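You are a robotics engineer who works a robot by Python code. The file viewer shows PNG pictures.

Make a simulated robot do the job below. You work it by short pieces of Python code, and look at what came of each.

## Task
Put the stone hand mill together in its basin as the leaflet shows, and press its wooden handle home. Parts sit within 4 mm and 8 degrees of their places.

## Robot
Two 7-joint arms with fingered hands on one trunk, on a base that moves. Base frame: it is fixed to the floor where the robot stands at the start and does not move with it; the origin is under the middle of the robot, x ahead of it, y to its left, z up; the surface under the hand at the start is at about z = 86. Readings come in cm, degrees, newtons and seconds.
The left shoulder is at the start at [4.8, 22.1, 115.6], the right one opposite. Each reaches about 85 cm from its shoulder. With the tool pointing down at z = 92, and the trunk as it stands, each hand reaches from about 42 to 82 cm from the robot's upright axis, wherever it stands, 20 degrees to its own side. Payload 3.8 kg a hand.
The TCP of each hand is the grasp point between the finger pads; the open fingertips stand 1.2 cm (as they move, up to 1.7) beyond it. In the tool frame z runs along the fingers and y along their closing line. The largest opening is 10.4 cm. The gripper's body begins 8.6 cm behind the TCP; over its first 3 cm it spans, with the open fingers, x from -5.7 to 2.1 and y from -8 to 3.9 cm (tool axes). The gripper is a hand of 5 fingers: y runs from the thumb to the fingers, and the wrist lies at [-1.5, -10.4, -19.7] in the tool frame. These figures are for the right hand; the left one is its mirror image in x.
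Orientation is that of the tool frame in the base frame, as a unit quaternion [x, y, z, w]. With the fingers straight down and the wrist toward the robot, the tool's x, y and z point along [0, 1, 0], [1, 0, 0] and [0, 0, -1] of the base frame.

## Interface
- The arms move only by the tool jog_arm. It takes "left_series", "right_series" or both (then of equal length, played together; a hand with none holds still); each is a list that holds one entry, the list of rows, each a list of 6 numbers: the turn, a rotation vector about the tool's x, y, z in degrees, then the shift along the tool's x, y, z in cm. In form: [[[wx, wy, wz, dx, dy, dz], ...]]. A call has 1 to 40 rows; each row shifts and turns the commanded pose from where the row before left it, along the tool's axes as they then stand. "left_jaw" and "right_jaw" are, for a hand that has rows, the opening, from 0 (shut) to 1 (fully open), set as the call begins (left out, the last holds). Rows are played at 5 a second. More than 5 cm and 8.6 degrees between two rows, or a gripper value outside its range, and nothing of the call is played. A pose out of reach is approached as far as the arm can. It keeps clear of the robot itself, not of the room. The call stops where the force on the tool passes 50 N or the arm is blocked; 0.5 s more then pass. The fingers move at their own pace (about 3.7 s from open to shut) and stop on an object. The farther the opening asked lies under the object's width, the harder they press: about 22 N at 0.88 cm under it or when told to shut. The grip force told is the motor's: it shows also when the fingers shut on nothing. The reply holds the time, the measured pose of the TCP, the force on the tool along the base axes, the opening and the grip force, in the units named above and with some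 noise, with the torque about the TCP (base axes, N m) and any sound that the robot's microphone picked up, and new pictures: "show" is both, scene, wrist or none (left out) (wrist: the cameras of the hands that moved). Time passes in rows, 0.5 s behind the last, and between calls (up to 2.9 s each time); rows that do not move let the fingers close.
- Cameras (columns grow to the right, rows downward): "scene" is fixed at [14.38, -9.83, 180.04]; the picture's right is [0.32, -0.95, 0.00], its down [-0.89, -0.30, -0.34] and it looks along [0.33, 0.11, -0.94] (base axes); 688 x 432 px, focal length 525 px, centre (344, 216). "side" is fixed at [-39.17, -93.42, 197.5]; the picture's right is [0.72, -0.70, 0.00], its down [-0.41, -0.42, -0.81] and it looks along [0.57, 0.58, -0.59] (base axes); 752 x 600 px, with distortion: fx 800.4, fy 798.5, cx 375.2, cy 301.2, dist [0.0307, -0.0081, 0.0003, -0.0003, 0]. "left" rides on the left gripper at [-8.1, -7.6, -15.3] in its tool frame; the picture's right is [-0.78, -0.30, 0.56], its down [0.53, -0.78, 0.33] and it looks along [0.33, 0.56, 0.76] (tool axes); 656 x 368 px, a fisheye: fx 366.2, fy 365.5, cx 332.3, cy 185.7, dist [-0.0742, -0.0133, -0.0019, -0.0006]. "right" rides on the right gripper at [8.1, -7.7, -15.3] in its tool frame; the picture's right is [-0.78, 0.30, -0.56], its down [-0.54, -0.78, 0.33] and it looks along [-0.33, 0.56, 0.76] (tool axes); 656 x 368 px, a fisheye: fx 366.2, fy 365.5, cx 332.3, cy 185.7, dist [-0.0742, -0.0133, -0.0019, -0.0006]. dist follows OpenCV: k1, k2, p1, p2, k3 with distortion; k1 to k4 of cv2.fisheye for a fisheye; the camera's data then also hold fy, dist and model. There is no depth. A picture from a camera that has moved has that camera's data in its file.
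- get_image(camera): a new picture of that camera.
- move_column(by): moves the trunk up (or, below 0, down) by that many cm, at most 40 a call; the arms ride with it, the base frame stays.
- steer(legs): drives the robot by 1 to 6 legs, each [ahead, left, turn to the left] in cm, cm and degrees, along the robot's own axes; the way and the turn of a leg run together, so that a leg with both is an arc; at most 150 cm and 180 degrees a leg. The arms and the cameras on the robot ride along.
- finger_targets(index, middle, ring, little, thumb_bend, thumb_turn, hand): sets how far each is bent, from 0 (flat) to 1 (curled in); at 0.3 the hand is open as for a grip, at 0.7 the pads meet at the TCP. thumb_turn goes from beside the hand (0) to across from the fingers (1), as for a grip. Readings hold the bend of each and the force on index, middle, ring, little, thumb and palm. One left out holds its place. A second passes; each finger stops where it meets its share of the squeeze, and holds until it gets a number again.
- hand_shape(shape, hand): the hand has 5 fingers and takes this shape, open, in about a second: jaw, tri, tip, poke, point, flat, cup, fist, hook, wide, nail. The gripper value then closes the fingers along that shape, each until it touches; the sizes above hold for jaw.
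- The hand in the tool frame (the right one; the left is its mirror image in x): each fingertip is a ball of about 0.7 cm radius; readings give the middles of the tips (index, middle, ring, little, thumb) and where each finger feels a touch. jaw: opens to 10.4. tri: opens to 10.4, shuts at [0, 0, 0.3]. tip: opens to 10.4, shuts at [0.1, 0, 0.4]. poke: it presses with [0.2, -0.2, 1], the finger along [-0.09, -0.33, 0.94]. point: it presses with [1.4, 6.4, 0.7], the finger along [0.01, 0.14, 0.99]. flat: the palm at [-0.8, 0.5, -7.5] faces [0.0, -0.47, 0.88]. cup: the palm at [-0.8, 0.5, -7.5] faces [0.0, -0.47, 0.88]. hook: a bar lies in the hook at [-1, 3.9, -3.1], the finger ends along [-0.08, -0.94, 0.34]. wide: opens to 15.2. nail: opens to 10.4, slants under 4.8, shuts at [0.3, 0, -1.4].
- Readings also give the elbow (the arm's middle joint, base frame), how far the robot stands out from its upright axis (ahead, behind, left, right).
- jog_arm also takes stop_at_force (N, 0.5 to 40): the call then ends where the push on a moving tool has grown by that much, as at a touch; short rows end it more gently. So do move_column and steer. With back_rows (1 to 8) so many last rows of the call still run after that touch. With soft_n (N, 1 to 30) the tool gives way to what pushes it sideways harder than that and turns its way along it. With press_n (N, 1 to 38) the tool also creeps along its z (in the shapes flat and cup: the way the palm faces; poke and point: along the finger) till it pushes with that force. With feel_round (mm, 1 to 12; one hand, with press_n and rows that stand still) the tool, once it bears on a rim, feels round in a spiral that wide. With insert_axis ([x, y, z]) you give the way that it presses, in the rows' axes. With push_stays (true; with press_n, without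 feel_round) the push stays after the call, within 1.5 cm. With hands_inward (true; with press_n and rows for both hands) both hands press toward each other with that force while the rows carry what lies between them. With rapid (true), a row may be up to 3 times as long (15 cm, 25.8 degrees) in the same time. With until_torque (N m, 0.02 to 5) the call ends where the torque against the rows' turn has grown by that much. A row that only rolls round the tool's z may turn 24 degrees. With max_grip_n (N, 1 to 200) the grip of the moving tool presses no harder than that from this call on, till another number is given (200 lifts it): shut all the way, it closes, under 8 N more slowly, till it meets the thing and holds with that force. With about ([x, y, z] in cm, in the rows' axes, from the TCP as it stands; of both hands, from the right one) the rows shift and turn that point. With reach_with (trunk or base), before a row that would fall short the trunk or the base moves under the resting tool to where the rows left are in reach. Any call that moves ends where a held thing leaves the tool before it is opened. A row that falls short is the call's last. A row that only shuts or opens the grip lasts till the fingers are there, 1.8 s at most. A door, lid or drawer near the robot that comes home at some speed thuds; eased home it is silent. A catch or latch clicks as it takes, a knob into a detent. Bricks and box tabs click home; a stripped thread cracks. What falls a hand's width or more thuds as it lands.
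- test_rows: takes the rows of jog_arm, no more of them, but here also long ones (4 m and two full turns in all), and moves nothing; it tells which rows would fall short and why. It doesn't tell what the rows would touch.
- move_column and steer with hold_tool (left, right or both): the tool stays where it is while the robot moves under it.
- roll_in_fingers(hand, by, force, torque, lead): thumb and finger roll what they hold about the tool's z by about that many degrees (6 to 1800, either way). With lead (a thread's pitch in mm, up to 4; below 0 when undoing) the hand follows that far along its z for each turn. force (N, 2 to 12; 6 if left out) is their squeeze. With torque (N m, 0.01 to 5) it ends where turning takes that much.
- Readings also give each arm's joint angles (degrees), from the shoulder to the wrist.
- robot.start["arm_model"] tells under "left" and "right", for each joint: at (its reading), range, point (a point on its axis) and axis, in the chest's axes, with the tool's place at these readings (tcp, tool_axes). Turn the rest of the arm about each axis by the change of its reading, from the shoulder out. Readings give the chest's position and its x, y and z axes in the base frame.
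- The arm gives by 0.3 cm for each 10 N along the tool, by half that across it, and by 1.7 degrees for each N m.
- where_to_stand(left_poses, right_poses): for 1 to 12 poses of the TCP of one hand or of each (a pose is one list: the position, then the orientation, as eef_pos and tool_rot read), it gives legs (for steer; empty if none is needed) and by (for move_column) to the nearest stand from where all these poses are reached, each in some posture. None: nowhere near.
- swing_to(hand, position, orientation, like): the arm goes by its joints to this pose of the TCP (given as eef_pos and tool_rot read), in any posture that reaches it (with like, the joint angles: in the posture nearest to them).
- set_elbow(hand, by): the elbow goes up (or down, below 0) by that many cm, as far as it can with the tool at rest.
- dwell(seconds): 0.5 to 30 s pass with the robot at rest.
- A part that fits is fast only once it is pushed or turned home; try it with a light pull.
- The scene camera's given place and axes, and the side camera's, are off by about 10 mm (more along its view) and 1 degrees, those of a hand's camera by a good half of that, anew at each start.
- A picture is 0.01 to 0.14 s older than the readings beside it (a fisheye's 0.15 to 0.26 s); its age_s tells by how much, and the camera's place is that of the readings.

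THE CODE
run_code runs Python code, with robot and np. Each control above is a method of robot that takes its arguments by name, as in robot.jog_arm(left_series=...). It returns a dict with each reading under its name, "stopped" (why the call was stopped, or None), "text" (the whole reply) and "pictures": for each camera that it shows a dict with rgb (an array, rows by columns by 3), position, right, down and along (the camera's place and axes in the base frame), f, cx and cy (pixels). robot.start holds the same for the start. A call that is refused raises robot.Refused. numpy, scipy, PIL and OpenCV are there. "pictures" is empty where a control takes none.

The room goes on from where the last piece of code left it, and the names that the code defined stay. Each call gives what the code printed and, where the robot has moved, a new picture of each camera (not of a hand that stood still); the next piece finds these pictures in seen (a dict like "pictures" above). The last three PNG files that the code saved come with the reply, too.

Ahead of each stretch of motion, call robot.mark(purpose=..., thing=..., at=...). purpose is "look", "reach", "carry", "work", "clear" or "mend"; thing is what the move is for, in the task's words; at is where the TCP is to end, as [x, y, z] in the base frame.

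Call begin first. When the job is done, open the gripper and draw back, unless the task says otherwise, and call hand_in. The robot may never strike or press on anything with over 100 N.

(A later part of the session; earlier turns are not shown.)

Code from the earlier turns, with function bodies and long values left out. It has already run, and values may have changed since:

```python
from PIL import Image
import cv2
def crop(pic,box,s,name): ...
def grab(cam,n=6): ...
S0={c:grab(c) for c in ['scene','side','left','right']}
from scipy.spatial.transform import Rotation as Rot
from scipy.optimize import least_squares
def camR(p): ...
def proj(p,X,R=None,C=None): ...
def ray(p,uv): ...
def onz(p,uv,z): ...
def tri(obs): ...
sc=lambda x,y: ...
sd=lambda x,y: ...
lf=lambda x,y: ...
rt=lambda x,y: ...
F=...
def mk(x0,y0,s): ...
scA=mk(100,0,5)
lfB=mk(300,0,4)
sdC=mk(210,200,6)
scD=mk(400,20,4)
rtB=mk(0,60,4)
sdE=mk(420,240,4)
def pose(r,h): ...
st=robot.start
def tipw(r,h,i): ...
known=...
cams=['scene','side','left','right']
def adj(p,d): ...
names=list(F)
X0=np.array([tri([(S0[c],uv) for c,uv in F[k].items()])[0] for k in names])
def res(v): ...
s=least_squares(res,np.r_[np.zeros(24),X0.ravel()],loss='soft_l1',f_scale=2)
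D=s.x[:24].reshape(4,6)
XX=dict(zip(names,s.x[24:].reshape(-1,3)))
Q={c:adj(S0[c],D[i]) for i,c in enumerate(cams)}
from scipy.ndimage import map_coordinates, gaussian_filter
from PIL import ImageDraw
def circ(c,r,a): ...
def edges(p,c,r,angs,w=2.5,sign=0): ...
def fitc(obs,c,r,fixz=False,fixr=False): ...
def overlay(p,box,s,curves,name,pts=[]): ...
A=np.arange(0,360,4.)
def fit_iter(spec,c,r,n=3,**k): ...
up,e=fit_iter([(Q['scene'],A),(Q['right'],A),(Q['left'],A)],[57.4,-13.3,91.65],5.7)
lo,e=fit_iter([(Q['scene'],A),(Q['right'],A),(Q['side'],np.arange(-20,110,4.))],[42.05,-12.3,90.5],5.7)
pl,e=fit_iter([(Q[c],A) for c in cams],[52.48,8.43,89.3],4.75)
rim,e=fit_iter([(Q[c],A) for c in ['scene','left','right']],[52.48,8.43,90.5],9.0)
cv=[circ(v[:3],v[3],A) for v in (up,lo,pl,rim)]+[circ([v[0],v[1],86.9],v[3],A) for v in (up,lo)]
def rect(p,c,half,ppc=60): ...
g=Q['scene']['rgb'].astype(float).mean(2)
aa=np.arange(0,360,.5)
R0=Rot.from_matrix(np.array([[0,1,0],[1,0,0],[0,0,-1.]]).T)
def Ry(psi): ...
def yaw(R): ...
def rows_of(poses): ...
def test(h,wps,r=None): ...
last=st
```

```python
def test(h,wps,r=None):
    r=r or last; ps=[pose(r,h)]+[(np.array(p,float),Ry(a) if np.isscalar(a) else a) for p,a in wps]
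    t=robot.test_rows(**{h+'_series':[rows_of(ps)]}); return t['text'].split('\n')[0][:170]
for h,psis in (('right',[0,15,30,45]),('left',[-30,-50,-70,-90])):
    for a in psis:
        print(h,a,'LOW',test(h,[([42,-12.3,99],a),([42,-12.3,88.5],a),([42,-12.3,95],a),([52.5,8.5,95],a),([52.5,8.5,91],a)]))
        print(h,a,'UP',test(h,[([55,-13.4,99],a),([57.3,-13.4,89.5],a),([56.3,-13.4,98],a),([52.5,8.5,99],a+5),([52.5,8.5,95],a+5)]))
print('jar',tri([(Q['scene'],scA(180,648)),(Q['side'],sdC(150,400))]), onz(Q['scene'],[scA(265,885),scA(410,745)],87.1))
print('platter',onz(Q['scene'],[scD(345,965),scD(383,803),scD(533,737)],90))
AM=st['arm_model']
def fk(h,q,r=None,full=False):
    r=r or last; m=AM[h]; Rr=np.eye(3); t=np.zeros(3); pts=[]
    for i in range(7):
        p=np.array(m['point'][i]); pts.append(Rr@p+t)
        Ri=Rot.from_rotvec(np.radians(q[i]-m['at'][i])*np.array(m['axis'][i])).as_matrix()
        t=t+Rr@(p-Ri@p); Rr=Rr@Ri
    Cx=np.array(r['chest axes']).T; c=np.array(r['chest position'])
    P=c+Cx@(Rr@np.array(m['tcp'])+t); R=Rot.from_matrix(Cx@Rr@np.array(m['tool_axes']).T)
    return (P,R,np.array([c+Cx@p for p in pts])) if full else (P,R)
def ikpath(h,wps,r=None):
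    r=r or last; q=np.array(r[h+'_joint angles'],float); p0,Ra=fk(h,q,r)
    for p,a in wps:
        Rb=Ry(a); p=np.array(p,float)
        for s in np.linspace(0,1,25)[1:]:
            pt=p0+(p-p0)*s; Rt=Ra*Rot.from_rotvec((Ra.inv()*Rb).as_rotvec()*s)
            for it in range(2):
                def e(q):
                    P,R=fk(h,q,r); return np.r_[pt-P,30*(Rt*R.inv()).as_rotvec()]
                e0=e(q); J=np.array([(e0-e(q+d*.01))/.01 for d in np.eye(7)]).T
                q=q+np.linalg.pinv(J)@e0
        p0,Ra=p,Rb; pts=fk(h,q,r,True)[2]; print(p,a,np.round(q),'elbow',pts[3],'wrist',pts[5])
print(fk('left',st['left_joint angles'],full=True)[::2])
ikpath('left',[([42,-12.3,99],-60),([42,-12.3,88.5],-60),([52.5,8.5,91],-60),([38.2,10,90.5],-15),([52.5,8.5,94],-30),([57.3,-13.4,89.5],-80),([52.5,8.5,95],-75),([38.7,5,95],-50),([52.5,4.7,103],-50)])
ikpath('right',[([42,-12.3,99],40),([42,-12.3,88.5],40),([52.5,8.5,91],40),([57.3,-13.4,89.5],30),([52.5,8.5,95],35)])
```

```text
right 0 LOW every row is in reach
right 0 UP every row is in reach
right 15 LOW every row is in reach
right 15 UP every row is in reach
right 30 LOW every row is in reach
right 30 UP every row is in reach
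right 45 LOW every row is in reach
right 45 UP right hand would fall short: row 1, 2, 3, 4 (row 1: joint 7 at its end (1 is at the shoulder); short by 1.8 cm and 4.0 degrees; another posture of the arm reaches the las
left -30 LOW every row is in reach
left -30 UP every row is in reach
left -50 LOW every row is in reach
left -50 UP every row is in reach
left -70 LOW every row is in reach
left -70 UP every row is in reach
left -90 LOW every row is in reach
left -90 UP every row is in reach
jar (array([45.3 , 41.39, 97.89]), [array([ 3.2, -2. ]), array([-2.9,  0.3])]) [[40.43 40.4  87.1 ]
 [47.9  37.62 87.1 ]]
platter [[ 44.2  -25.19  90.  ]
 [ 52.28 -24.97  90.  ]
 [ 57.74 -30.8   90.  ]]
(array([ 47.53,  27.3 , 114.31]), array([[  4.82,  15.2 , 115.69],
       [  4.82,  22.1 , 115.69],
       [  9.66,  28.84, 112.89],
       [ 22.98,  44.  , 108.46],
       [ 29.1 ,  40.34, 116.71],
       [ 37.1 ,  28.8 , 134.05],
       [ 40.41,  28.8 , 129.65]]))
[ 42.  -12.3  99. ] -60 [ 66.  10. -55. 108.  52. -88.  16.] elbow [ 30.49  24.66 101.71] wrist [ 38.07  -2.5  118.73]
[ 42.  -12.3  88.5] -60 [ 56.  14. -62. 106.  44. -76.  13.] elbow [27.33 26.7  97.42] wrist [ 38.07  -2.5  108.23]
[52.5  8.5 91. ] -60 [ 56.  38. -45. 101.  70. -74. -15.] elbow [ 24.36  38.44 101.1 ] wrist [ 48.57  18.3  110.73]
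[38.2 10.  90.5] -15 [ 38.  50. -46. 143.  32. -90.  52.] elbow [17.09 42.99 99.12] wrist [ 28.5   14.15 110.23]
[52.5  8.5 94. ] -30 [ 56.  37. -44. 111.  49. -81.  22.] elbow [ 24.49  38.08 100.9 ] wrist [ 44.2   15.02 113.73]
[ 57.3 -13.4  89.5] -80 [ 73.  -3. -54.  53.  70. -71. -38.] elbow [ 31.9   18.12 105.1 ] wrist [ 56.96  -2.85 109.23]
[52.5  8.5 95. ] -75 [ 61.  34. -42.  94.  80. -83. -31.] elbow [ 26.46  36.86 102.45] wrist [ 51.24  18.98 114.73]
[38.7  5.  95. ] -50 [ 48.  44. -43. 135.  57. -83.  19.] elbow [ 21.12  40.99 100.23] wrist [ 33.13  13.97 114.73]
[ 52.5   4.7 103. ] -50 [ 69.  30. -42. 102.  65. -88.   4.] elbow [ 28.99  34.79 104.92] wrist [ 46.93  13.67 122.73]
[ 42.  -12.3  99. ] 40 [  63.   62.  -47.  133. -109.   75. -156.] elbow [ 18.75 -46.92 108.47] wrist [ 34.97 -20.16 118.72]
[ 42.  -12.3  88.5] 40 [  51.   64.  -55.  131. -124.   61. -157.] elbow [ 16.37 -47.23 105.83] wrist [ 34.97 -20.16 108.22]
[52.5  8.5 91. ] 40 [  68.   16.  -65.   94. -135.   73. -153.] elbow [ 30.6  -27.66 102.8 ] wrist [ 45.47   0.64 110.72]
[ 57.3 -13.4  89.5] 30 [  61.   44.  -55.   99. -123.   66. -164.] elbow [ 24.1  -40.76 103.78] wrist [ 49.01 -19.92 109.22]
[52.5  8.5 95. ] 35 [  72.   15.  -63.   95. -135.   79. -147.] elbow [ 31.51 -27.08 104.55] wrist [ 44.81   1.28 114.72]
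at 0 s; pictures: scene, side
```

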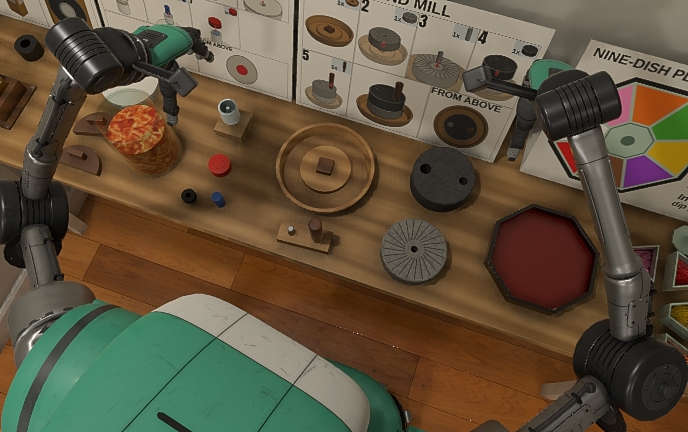

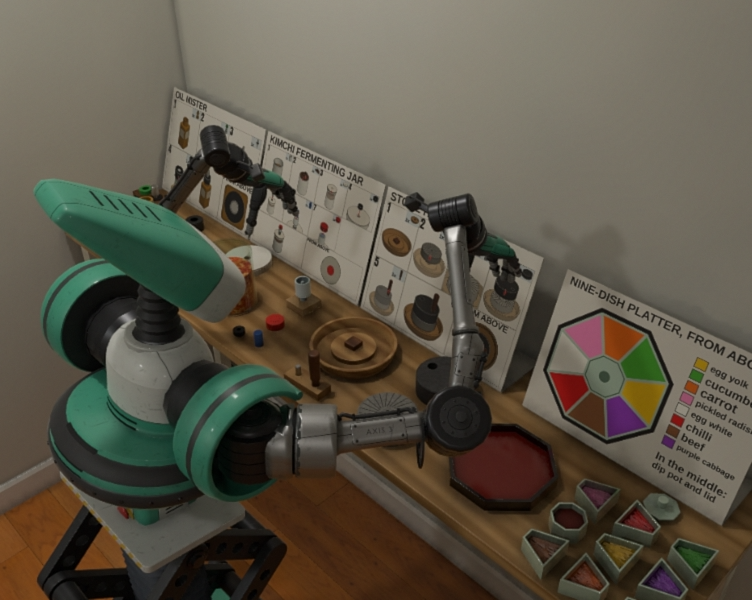

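```python
from scipy.interpolate import PchipInterpolator
p0,Rl0=pose(st,'left')
camT=dict(pos=Rl0.inv().apply(S0['left']['position']-p0),R=Rl0.inv().as_matrix()@camR(S0['left']))
print(camT)
def vcam(p,R):
    q=dict(S0['left']); q['position']=np.array(p)+R.apply(camT['pos']); q['right'],q['down'],q['along']=(R.as_matrix()@camT['R']).T; return q
for p,a in [([48,7,103],-50),([51,7,103],-50),([52,6,102],-55),([42,-12.3,95],-70)]:
    print(p,a,{k:np.round(proj(vcam(p,Ry(a)),XX[k])[0]).tolist() for k in ['boss','pin','handle','lhole','feed','hhole','mBR','g3']})
def path(p0,R0_,wps,v=3.0,w=7.5,nmin=3):
    P=[np.array(p0,float)]+[np.array(p,float) for p,a in wps]
    Rs=[R0_]+[Ry(a) if np.isscalar(a) else a for p,a in wps]
    W=[np.degrees((R*R0_.inv()).as_rotvec()) for R in Rs]
    Y=np.c_[np.array(P),np.array(W)]; d=np.diff(Y,axis=0)
    t=np.r_[0,np.cumsum(np.maximum(np.maximum(np.linalg.norm(d[:,:3],axis=1)/v,np.linalg.norm(d[:,3:],axis=1)/w),1e-3))]
    f=PchipInterpolator(t,Y); n=max(nmin,int(np.ceil(t[-1]+2)))
    while True:
        sp=np.minimum(1,np.minimum(np.arange(n)+1,n-np.arange(n))/3.); s=np.r_[0,np.cumsum(sp)]/sp.sum()*t[-1]
        rows=rows_of([(y[:3],Rot.from_rotvec(np.radians(y[3:]))*R0_) for y in f(s)]); a=np.array(rows)
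        if np.linalg.norm(a[:,:3],axis=1).max()<8.4 and np.linalg.norm(a[:,3:],axis=1).max()<min(4.8,1.3*v): return rows
        n+=1
LOG=[]
def rep(r,h='left'):
    global last; last=r; LOG.append(r); p,R=pose(r,h)
    print('t',r['clock'],'stopped',r['stopped'],'| pos',p,'yaw %.1f'%yaw(R),'z-axis',np.round(R.apply([0,0,1]),3).tolist(),'F',r[h+'_ft_force'],'T',r[h+'_wrist_torque'],'w',r[h+'_width'],'grip',r[h+'_grip_force'])
    print('  ff',r[h+'_finger forces'],'tips',r[h+'_fingertips'],'elbow',r[h+'_elbow'],'q',r[h+'_joint angles'])
    ex=[l for l in r['text'].split('\n') if l.split(':')[0] not in st]
    if ex: print('  ',ex)
    return r
def go(wps,v=3.0,w=7.5,nmin=3,tail=0,frm=None,**k):
    p,R=frm or pose(last,'left'); rows=path(p,R,wps,v,w,nmin)+[[0.]*6]*tail
    return rep(robot.jog_arm(left_series=[rows],**k))
```

```text
{'pos': array([ -8.15,  -7.61, -15.15]), 'R': array([[-0.78,  0.54,  0.33],
       [-0.3 , -0.78,  0.56],
       [ 0.56,  0.33,  0.76]])}
[48, 7, 103] -50 {'boss': [367.0, 285.0], 'pin': [520.0, 342.0], 'handle': [528.0, 265.0], 'lhole': [516.0, 77.0], 'feed': [365.0, 94.0], 'hhole': [381.0, 41.0], 'mBR': [355.0, 40.0], 'g3': [316.0, 137.0]}
[51, 7, 103] -50 {'boss': [397.0, 293.0], 'pin': [555.0, 347.0], 'handle': [574.0, 271.0], 'lhole': [546.0, 78.0], 'feed': [390.0, 93.0], 'hhole': [405.0, 38.0], 'mBR': [373.0, 37.0], 'g3': [336.0, 137.0]}
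[52, 6, 102] -55 {'boss': [402.0, 308.0], 'pin': [572.0, 347.0], 'handle': [589.0, 267.0], 'lhole': [538.0, 73.0], 'feed': [379.0, 101.0], 'hhole': [390.0, 44.0], 'mBR': [357.0, 47.0], 'g3': [326.0, 152.0]}
[42, -12.3, 95] -70 {'boss': [261.0, 501.0], 'pin': [414.0, 548.0], 'handle': [367.0, 550.0], 'lhole': [370.0, 267.0], 'feed': [202.0, 309.0], 'hhole': [208.0, 229.0], 'mBR': [201.0, 209.0], 'g3': [183.0, 343.0]}
at 0 s; pictures: none, as the robot has not moved
```

```python
robot.mark(purpose='reach',thing='lower stone',at=[41.6,-12.5,89.2])
rep(robot.hand_shape(shape='wide',hand='left'))
r=go([([50,7,103.5],-50)],v=3.2)
V={0:S0['left']}; RD={0:st}
V[1]=grab('left'); RD[1]=r
print(V[1]['position'],vcam(*pose(r,'left'))['position'],r['chest position'],r['robot x, y, heading'])
crop(V[1],(300,0,656,368),4,'a.png')
```

```text
t 0.9 stopped None | pos [ 47.52  27.34 114.34] yaw -0.0 z-axis [-0.001, -0.001, -1.0] F [-0.4, 0.1, -0.7] T [0.01, 0.0, -0.01] w 14.95 grip 0.0
  ff [0.0, 0.0, 0.0, 0.0, 0.1, 0.0] tips [[-0.61, 8.15, -1.32], [1.1, 8.19, -1.22], [2.83, 7.92, -1.3], [4.51, 7.54, -3.43], [-0.03, -8.26, -1.37]] elbow [22.8, 43.92, 108.24] q [67.5, 50.3, -17.6, 116.6, 60.2, -113.9, 34.4]
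t 3.5 stopped None | pos [ 49.94   7.26 103.3 ] yaw -49.9 z-axis [0.001, 0.003, -1.0] F [-1.3, -0.5, -0.2] T [0.0, 0.05, 0.03] w 15.17 grip 0.0
  ff [0.1, 0.1, 0.0, 0.0, 0.0, 0.0] tips [[-0.64, 8.29, -1.38], [1.1, 8.34, -1.33], [2.77, 8.37, -1.66], [4.48, 7.67, -3.57], [-0.02, -8.43, -1.61]] elbow [27.18, 37.75, 105.11] q [67.6, 36.3, -41.0, 109.6, 69.3, -87.9, 6.4]
   ["left joints allow a turn about the tool's z of: [160.0, -180.0]"]
[ 38.72   7.81 118.64] [ 38.78   7.79 118.44] [0.75, 0.1, 116.09] [0.26, -0.15, -0.4]
at 4 s; pictures: scene, left, side, a.png
```

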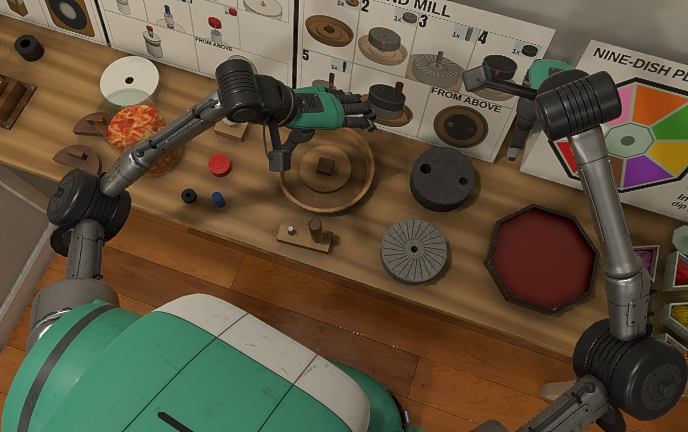

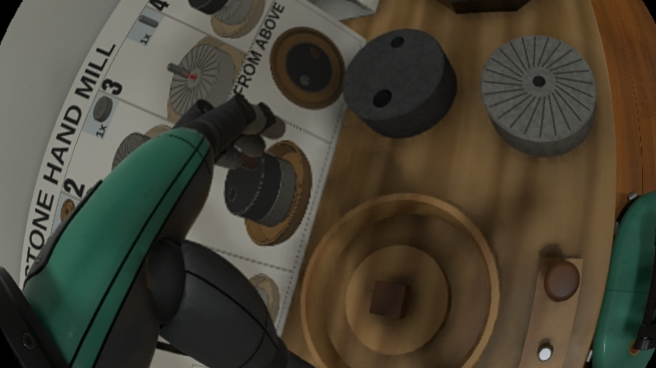

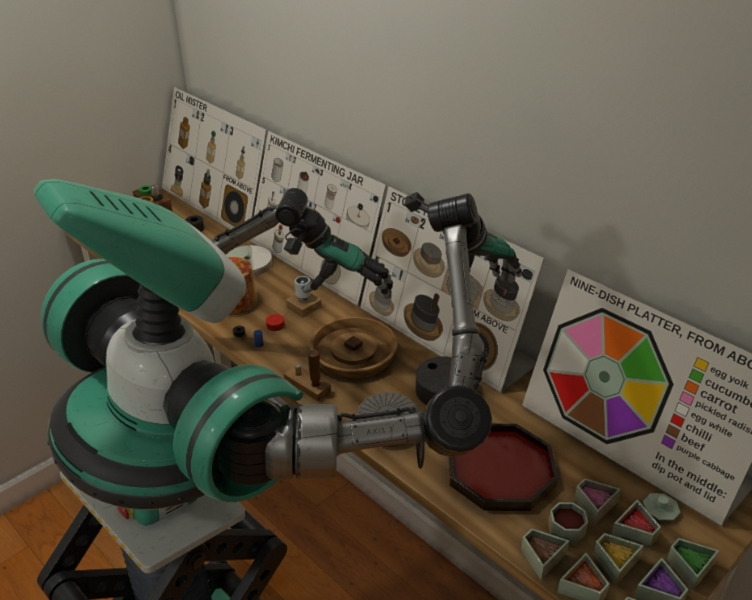

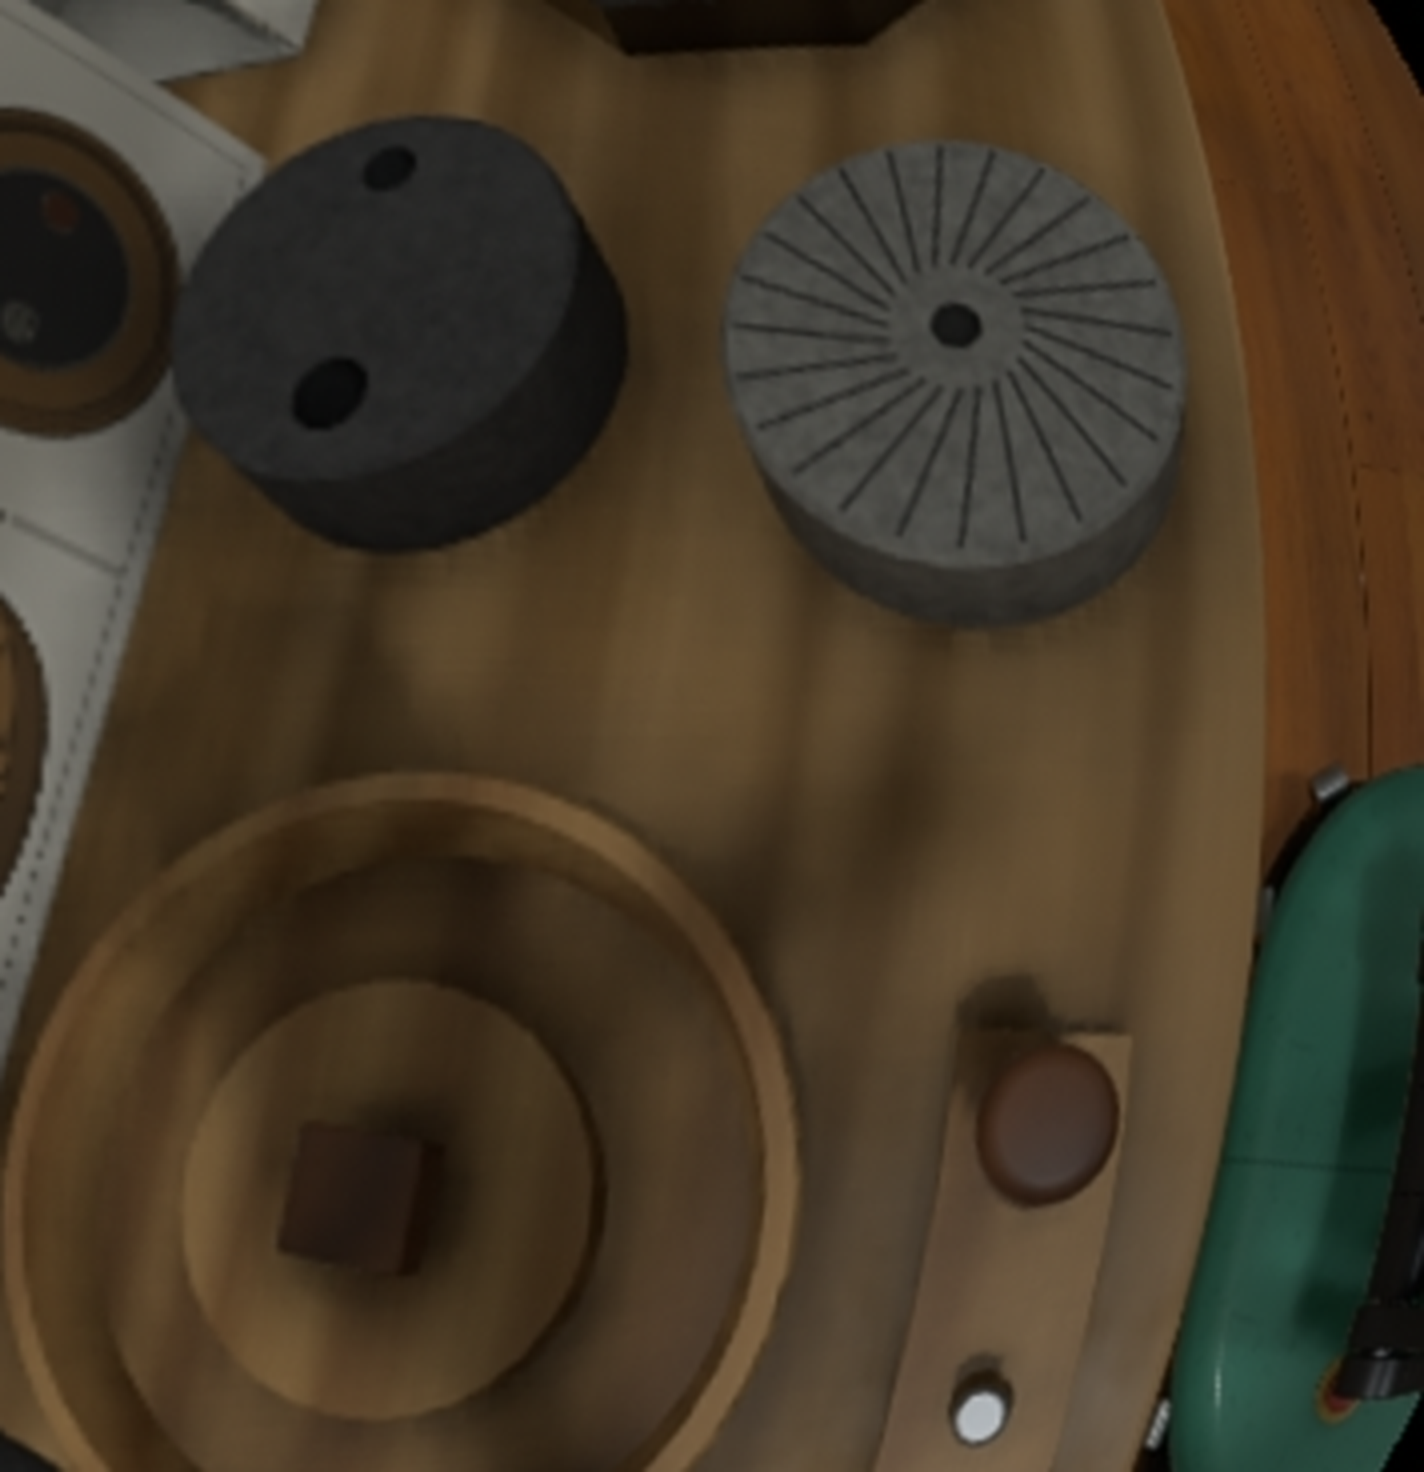

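```python
for i in range(3):
    g=robot.get_image(camera='left'); print(list(g.keys()),g['pictures']['left']['position'],g['pictures']['left']['along']*100)
V[1]=grab('left')
OB={k:{('L0' if c=='left' else c):uv for c,uv in v.items()} for k,v in F.items()}
for k,uv in dict(lhole=(955.5,325),feed=(330,393),hhole=(389,168),pin=(979,1416),handle=(1049,1121),boss=(352,1192),hdot=(59,211),fdot=(19,321),nBL=(305,52),g3=(123,573),holderFR=(1132,1036),mBR=(268,160)).items(): OB[k]['L1']=lfB(*uv)
def BA(show=True):
    global D,XX,Q
    names=list(OB); LV=sorted(V)
    def camsof(v):
        D=v[:24].reshape(4,6); E=v[24:24+6*len(LV)].reshape(-1,6)
        Q={c:adj(S0[c],D[i]) for i,c in enumerate(cams)}
        for j,i in enumerate(LV): Q['L%d'%i]=adj(V[i],D[2]+E[j])
        return D,E,Q
    n0=24+6*len(LV)
    def res(v):
        D,E,Q=camsof(v); X=dict(zip(names,v[n0:].reshape(-1,3))); o=[]
        for c in Q:
            ks=[k for k in names if c in OB[k]]
            if ks: o.append(((proj(Q[c],np.array([X[k] for k in ks]))-np.array([OB[k][c] for k in ks]))/.4).ravel())
        for c,x,uv in known: o.append((proj(Q[c],x)[0]-uv)/2)
        sg=np.array([[1,1,1,1,1,1.5]]*2+[[.6,.6,.6,.6,.6,.9]]*2)*0.7
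        o+=[(D/sg).ravel(),(E/np.array([.08]*3+[.03]*3)).ravel()]; return np.concatenate(o)
    X0=np.array([XX[k] if k in XX else tri([(Q[c] if c in Q else adj(V[int(c[1:])],D[2]),uv) for c,uv in OB[k].items()])[0] for k in names])
    s=least_squares(res,np.r_[D.ravel(),np.zeros(6*len(LV)),X0.ravel()],loss='soft_l1',f_scale=2)
    D,E,Q=camsof(s.x); XX=dict(zip(names,s.x[n0:].reshape(-1,3))); print(D);print(E)
    for k in ['boss','pin','handle','feed','hhole','lhole','holderFL','holderFR','mBL','mBR','nBL']: print(k,XX[k],{c:np.round(proj(Q[c],XX[k])[0]-uv,1).tolist() for c,uv in OB[k].items()})
BA()
```

```text
['stopped', 'text', 'taken', 'pictures'] [ 38.72   7.81 118.64] [ 61.42 -20.83 -76.12]
['stopped', 'text', 'taken', 'pictures'] [ 38.72   7.81 118.64] [ 61.42 -20.83 -76.12]
['stopped', 'text', 'taken', 'pictures'] [ 38.72   7.81 118.64] [ 61.42 -20.83 -76.12]
[[-0.3  -0.54 -0.24 -0.62  0.61 -1.67]
 [ 0.51 -0.25  0.54 -0.08 -0.69  0.59]
 [-0.02  0.14  0.12  0.25 -0.4   1.2 ]
 [-0.21 -0.2  -0.   -0.18 -0.14  0.87]]
[[-0.01  0.01 -0.04  0.    0.   -0.  ]
 [ 0.01 -0.01  0.04 -0.   -0.    0.  ]]
boss [52.68  8.62 89.9 ] {'scene': [0.4, 0.4], 'side': [0.5, 0.1], 'L0': [0.2, 0.1], 'right': [-0.2, -0.2], 'L1': [-0.1, 0.2]}
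pin [38.37 10.23 90.66] {'scene': [0.2, -0.1], 'side': [0.1, -0.0], 'L0': [-0.0, 0.1], 'L1': [0.0, 0.0]}
handle [38.74  5.27 96.79] {'scene': [-0.0, 0.2], 'side': [-0.2, -0.1], 'L1': [-0.1, -0.1]}
feed [57.66 -9.72 91.11] {'scene': [0.2, -0.1], 'side': [-0.1, -0.2], 'L0': [-0.3, 0.2], 'right': [0.1, -0.0], 'L1': [0.2, -0.1]}
hhole [ 57.47 -17.01  91.2 ] {'scene': [-0.0, -0.1], 'right': [0.0, -0.2], 'L1': [0.2, -0.1]}
lhole [ 42.15 -12.15  90.15] {'scene': [-0.0, -0.2], 'right': [0.0, 0.2], 'L1': [-0.1, 0.1]}
holderFL [36.25 12.5  88.17] {'scene': [-0.1, -0.2], 'side': [0.1, 0.1], 'L0': [0.1, 0.1]}
holderFR [36.95  2.65 88.25] {'scene': [-0.2, 0.1], 'side': [0.1, 0.0], 'L1': [-0.0, -0.1]}
mBL [65.3  19.86 86.95] {'scene': [0.2, -0.1], 'L0': [-0.0, 0.1], 'side': [-0.1, -0.1], 'right': [0.1, 0.0]}
mBR [ 65.26 -21.98  86.84] {'scene': [0.3, -0.4], 'right': [0.1, 0.1], 'side': [-0.5, 0.0], 'L0': [0.1, -0.7], 'L1': [0.3, 0.5]}
nBL [ 65.3  -27.48  86.77] {'scene': [0.3, 0.6], 'right': [-0.3, -0.1], 'side': [-0.0, 0.2], 'L1': [-0.5, -0.1]}
at 4 s; pictures: none, as the robot has not moved
```

```python
crop(seen['side'],(280,200,420,320),8,'b.png')
PSI=-70
c=XX['lhole'].copy(); tgt=c-Ry(PSI).apply([0.5,0,0]); print(tgt)
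robot.mark(purpose='reach',thing='lower stone',at=[tgt[0],tgt[1],88.4])
cmd=(np.array([50,7,103.5]),Ry(-50))
r=go([([46,-4,99.5],-62),([tgt[0],tgt[1],93.5],PSI)],frm=cmd,tail=1)
V[2]=grab('left'); RD[2]=r
crop(V[2],(150,0,656,368),3,'a.png')
crop(grab('right'),(0,150,330,368),4,'c.png')
```

```text
[ 41.68 -12.32  90.15]
t 6.0 stopped None | pos [ 41.6  -12.23  93.28] yaw -70.0 z-axis [0.0, -0.002, -1.0] F [0.1, 0.7, -0.3] T [0.0, -0.01, -0.02] w 15.17 grip 0.2
  ff [0.0, 0.0, 0.1, 0.0, 0.1, 0.0] tips [[-0.64, 8.29, -1.38], [1.1, 8.34, -1.33], [2.77, 8.37, -1.66], [4.48, 7.67, -3.57], [-0.02, -8.43, -1.61]] elbow [29.39, 26.7, 100.37] q [63.0, 14.3, -60.2, 105.9, 56.7, -78.3, 5.3]
   ["left joints allow a turn about the tool's z of: [120.0, -160.0]"]
at 6 s; pictures: scene, left, side, b.png, a.png, c.png
```

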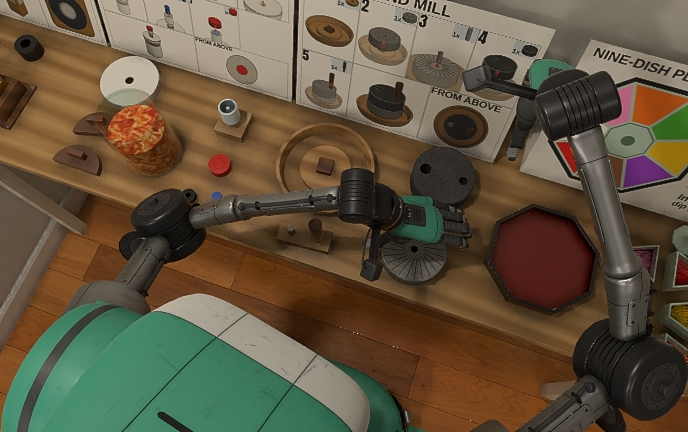

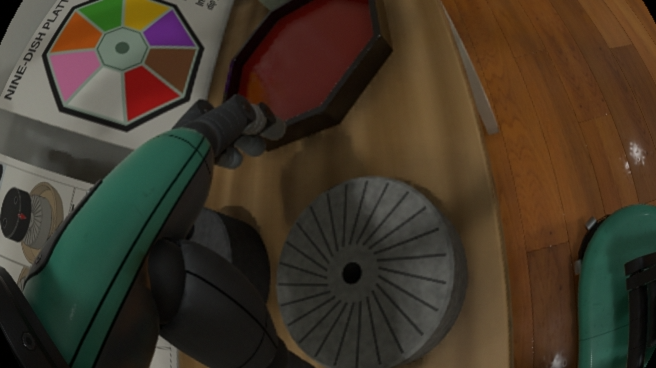

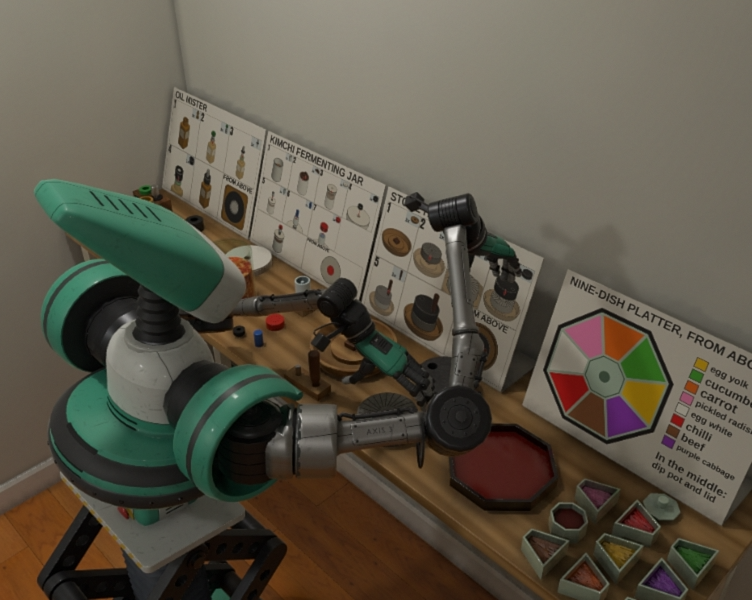

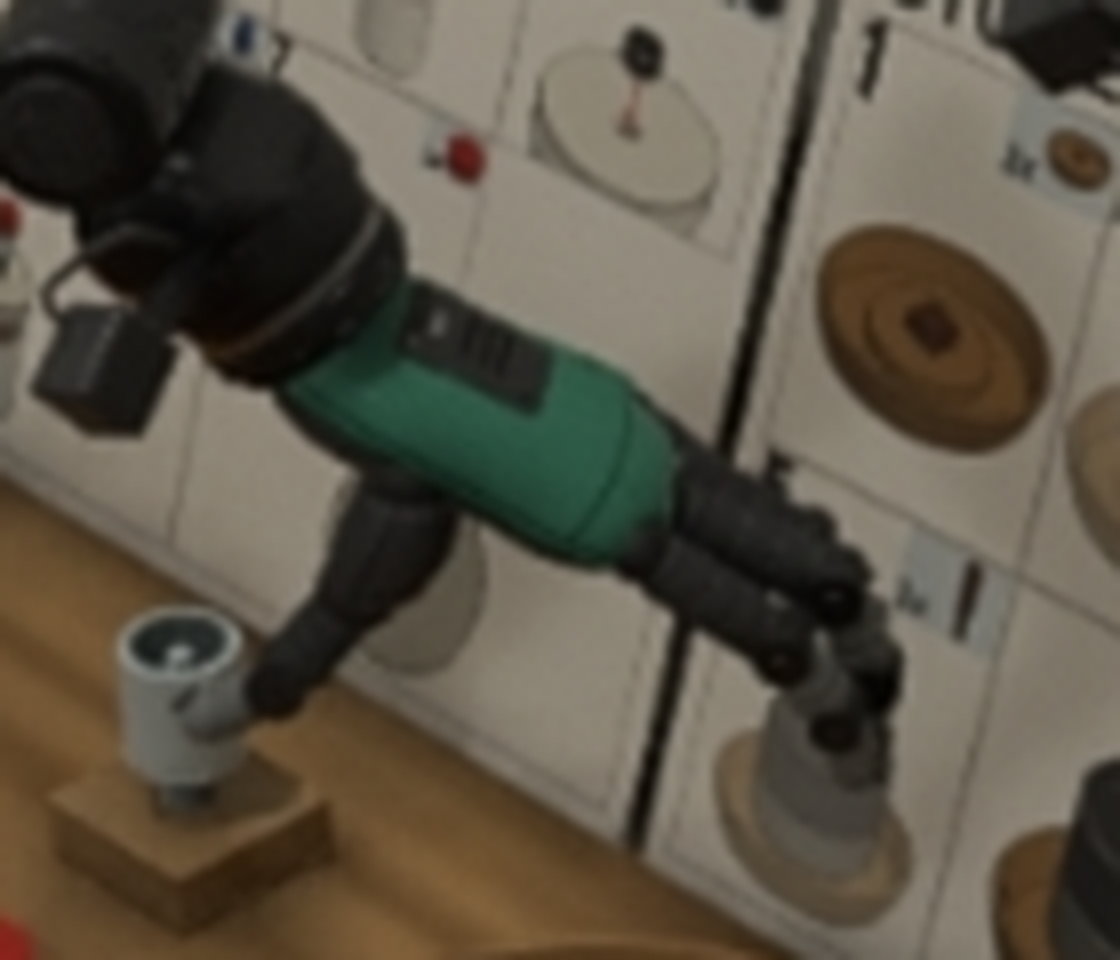

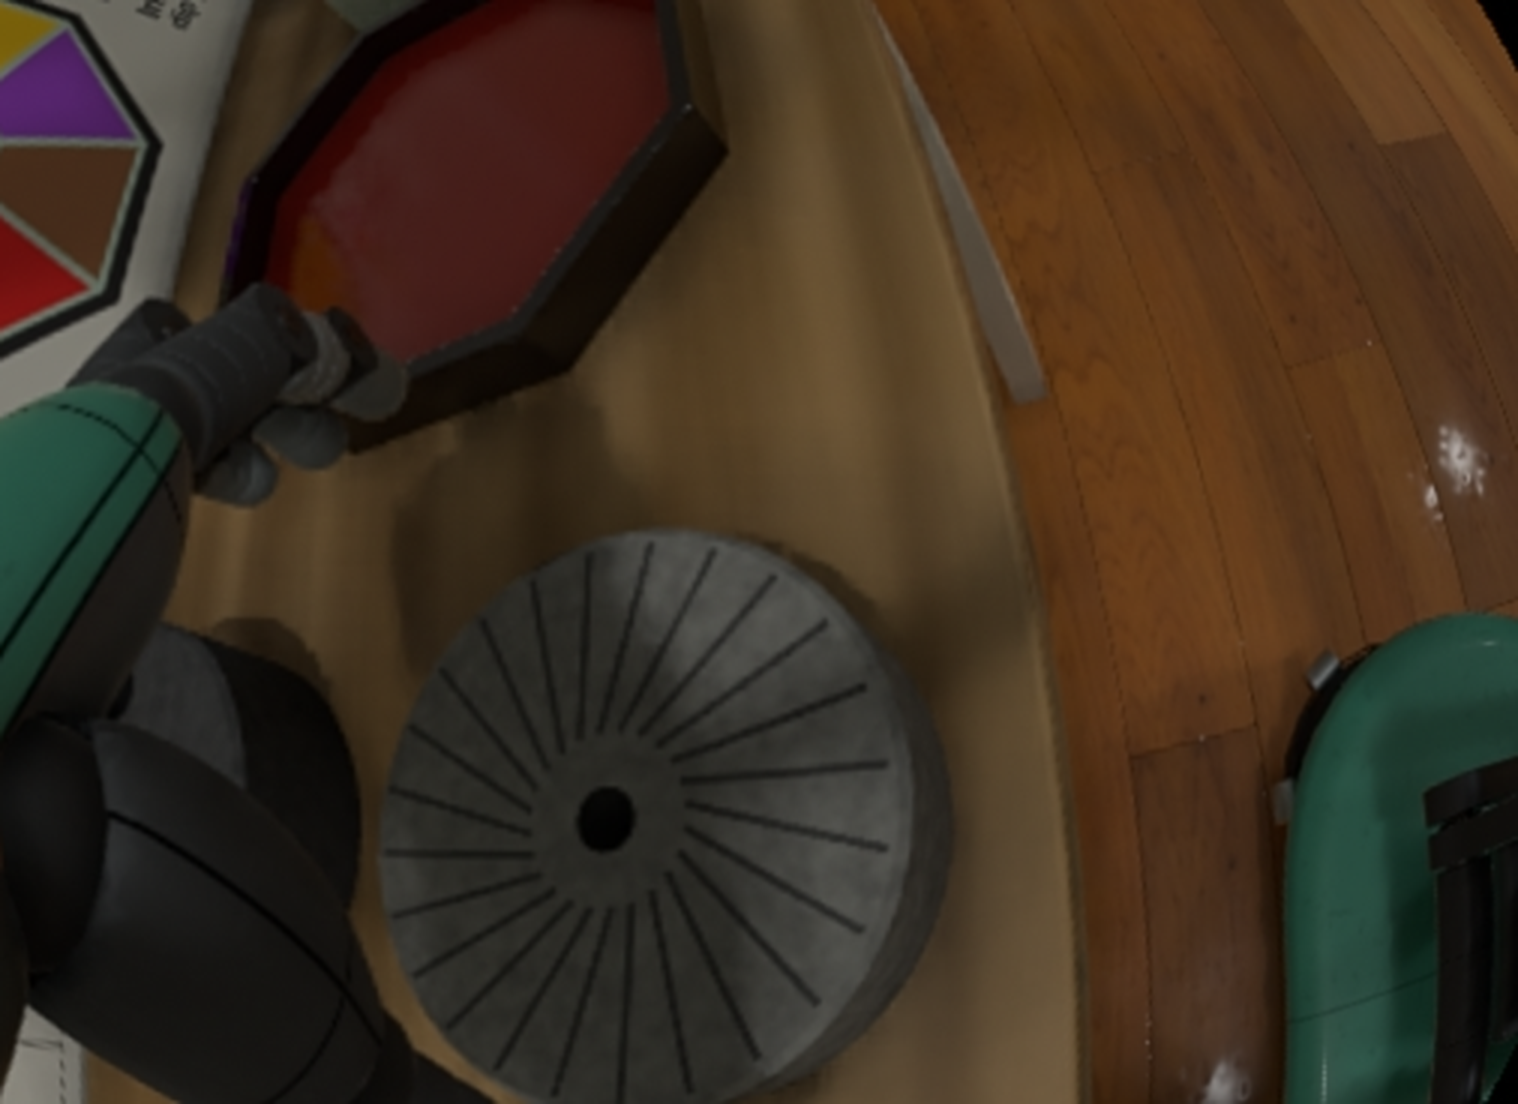

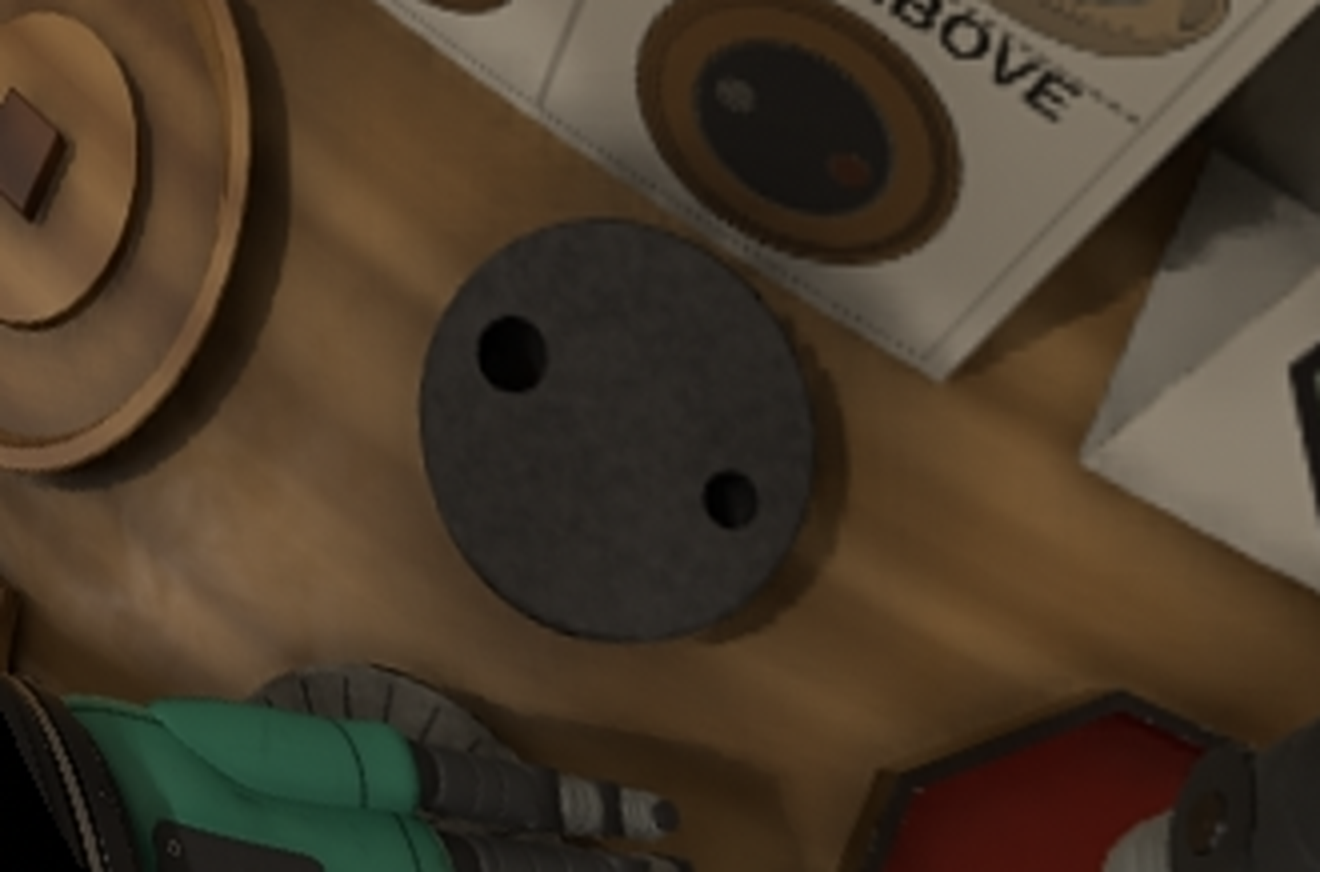

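```python
l2=mk(150,0,3)
OB['lhole']['L2']=l2(606,819); OB['rw2']['L2']=l2(87,287); OB['pu1']['L2']=l2(134,137); OB['pu2']['L2']=l2(66,30); OB['nC']['L2']=(121.8,47.2)
BA()
def onplane(p,uv,P,R,x0=0):
    d=R.inv().apply(ray(p,uv)); C=R.inv().apply(np.array(p['position'])-P); return C+d*((x0-C[0])/d[:,0])[:,None]
s8=mk(280,200,8); P,R=pose(RD[1],'left'); P=P+[0,0,.15]
print('wide thumb',onplane(Q['side'],[s8(420,490),s8(335,615),s8(275,690),s8(200,712)],P,R))
print('wide index',onplane(Q['side'],[s8(620,540),s8(785,650),s8(838,722),s8(862,762)],P,R,-.6))
P,R=pose(st,'left')
print('jaw thumb',onplane(Q['side'],[sdC(280,10),sdC(262,70),sdC(250,130),sdC(230,195)],P,R))
crop(S0['side'],(220,150,330,250),10,'a.png')
crop(grab('side'),(310,290,450,420),8,'b.png')
```

```text
[[-0.43 -0.31 -0.31 -0.85  0.54 -2.12]
 [ 0.33 -0.19  0.39 -0.1  -0.93 -0.56]
 [ 0.11  0.33 -0.01  0.25 -0.24  1.42]
 [-0.29 -0.12 -0.17 -0.02 -0.17  1.03]]
[[-0.03 -0.03 -0.04 -0.    0.    0.  ]
 [ 0.11  0.01 -0.01  0.01 -0.03 -0.  ]
 [-0.06  0.03  0.06 -0.01  0.02 -0.  ]]
boss [52.8   8.55 89.42] {'scene': [0.3, 0.3], 'side': [0.4, 0.1], 'L0': [0.2, 0.1], 'right': [-0.2, -0.4], 'L1': [0.0, 0.1]}
pin [38.39 10.19 90.17] {'scene': [0.1, -0.2], 'side': [-0.0, -0.0], 'L0': [-0.2, 0.1], 'L1': [0.1, -0.1]}
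handle [38.77  5.21 96.33] {'scene': [-0.1, 0.1], 'side': [-0.2, 0.0], 'L1': [-0.1, -0.1]}
feed [57.83 -9.96 90.68] {'scene': [0.2, -0.1], 'side': [-0.1, -0.1], 'L0': [-0.3, 0.1], 'right': [-0.0, -0.1], 'L1': [0.2, -0.2]}
hhole [ 57.66 -17.33  90.8 ] {'scene': [0.0, -0.1], 'right': [-0.0, -0.2], 'L1': [0.2, -0.1]}
lhole [ 42.18 -12.48  89.65] {'scene': [0.2, 0.1], 'right': [0.3, 0.3], 'L1': [0.1, 0.2], 'L2': [-0.2, 0.2]}
holderFL [36.24 12.45 87.65] {'scene': [-0.1, -0.2], 'side': [0.0, 0.2], 'L0': [0.1, 0.1]}
holderFR [36.95  2.52 87.76] {'scene': [-0.3, 0.0], 'side': [-0.0, 0.1], 'L1': [-0.1, -0.1]}
mBL [65.51 19.85 86.42] {'scene': [0.2, -0.1], 'L0': [0.0, 0.2], 'side': [-0.1, -0.2], 'right': [0.1, 0.0]}
mBR [ 65.49 -22.35  86.45] {'scene': [0.2, -0.4], 'right': [0.1, 0.2], 'side': [-0.5, 0.2], 'L0': [0.1, -0.7], 'L1': [0.2, 0.5]}
nBL [ 65.53 -27.89  86.41] {'scene': [0.2, 0.5], 'right': [-0.3, -0.0], 'side': [-0.0, 0.2], 'L1': [-0.7, -0.1]}
wide thumb [[ 0.   -2.56 -8.73]
 [ 0.   -4.88 -4.83]
 [ 0.   -6.54 -2.42]
 [ 0.   -8.53 -1.62]]
wide index [[-0.6   2.51 -7.92]
 [-0.6   6.61 -4.84]
 [-0.6   7.95 -2.71]
 [-0.6   8.56 -1.5 ]]
jaw thumb [[-0.   -3.27 -5.88]
 [ 0.   -4.26 -3.95]
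 [ 0.   -5.02 -1.91]
 [ 0.   -6.14  0.2 ]]
at 6 s; pictures: a.png, b.png
```

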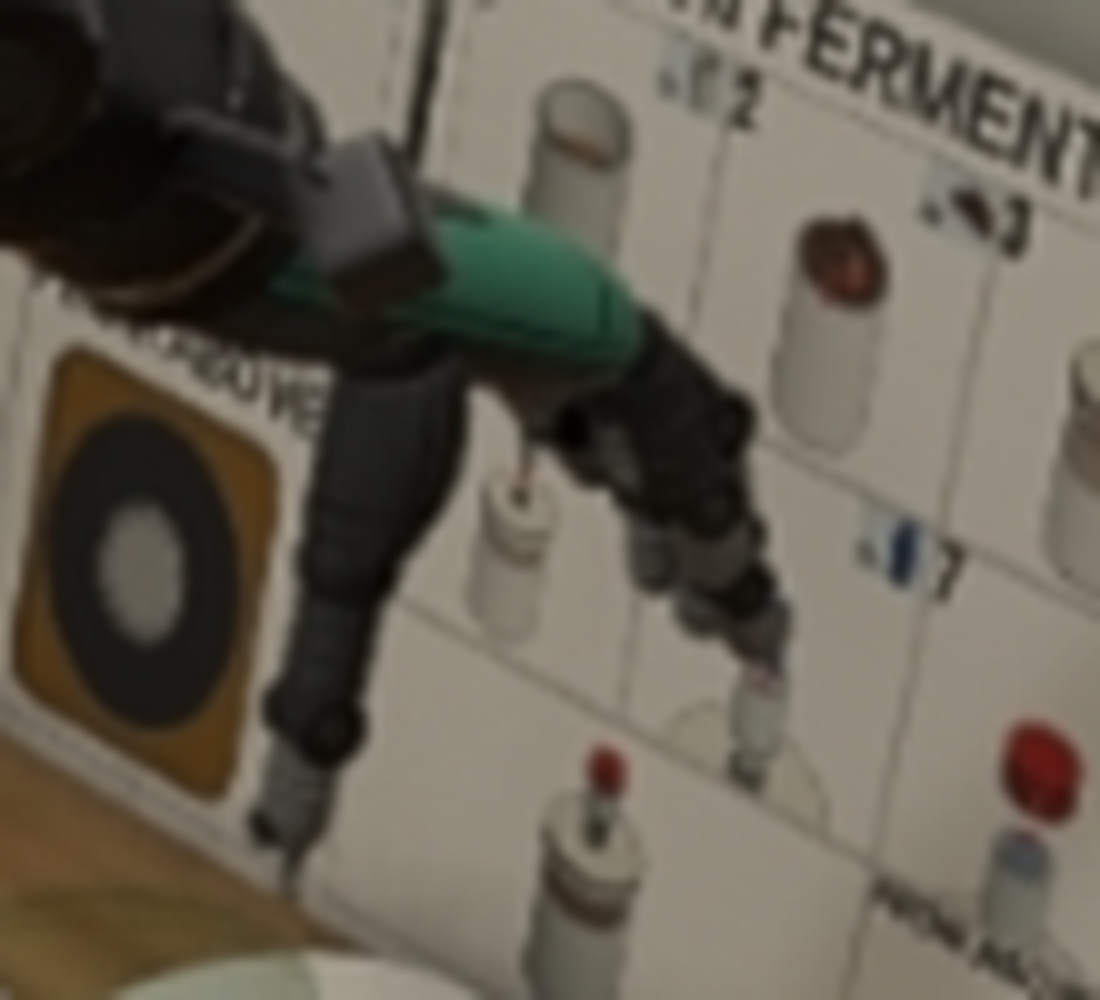

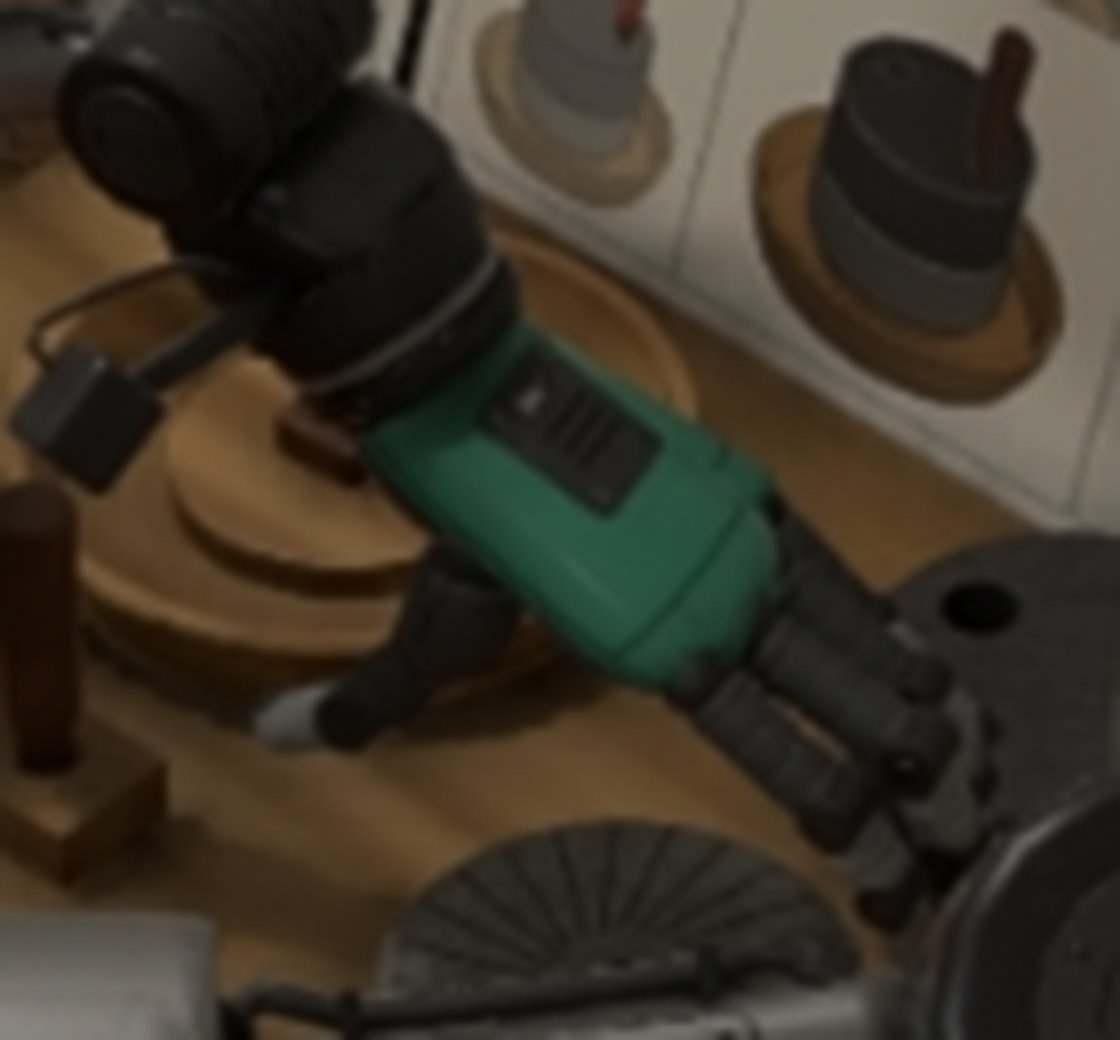

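```python
t=robot.test_rows(left_series=[[[0,0,0,0,0,0.]]]); print(t['text'][:600]); print(t.keys())
for i in V:
    P,R=pose(RD[i],'left'); print(i,R.inv().apply(V[i]['position']-P),np.degrees(Rot.from_matrix(camT['R'].T@R.inv().as_matrix()@camR(V[i])).as_rotvec()))
print(seen['left']['position'],V[2]['position'],st['pictures']['left']['position'])
tc=dict(S0['left']); tc['position']=np.array([-8.1,-7.62,-15.3]); tc['right'],tc['down'],tc['along']=camT['R'].T
tips=np.array(last['left_fingertips'])[:3]; ob=np.array([l2(373,385),l2(314,435),l2(244,473)])
print(proj(tc,tips)-ob); print(proj(adj(tc,D[2]),tips)-ob)
print(proj(Q['side'],tipw(last,'left',4))-mk(310,290,8)(283,722),proj(Q['right'],tipw(last,'left',0))-mk(0,150,4)(652,812))
crop(V[2],(190,70,310,190),10,'a.png')
```

```text
every row is in reach
left fingertips at the last pose, as now bent (base frame): [[43.9, -20.3, 94.8], [45.5, -19.7, 94.7], [47.2, -19.2, 95.1], [48.5, -17.9, 97.0], [38.8, -4.4, 95.0]]
dict_keys(['stopped', 'text', 'every row is in reach', 'left fingertips at the last pose, as now bent (base frame)', 'pictures'])
0 [ -8.15  -7.61 -15.15] [0. 0. 0.]
1 [ -8.18  -7.67 -15.35] [0.03 0.06 0.02]
2 [ -8.19  -7.61 -15.42] [ 0.08  0.16 -0.12]
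[ 31.29  -7.86 108.69] [ 31.29  -7.86 108.69] [ 39.93  19.21 129.5 ]
[[13.46 -3.35]
 [13.23 -3.73]
 [14.79 -3.61]]
[[ 4.01 -2.59]
 [ 2.8  -1.89]
 [ 3.34 -0.97]]
[[0.24 0.59]] [[ 3.23 46.16]]
at 6 s; pictures: scene, side, a.png
```

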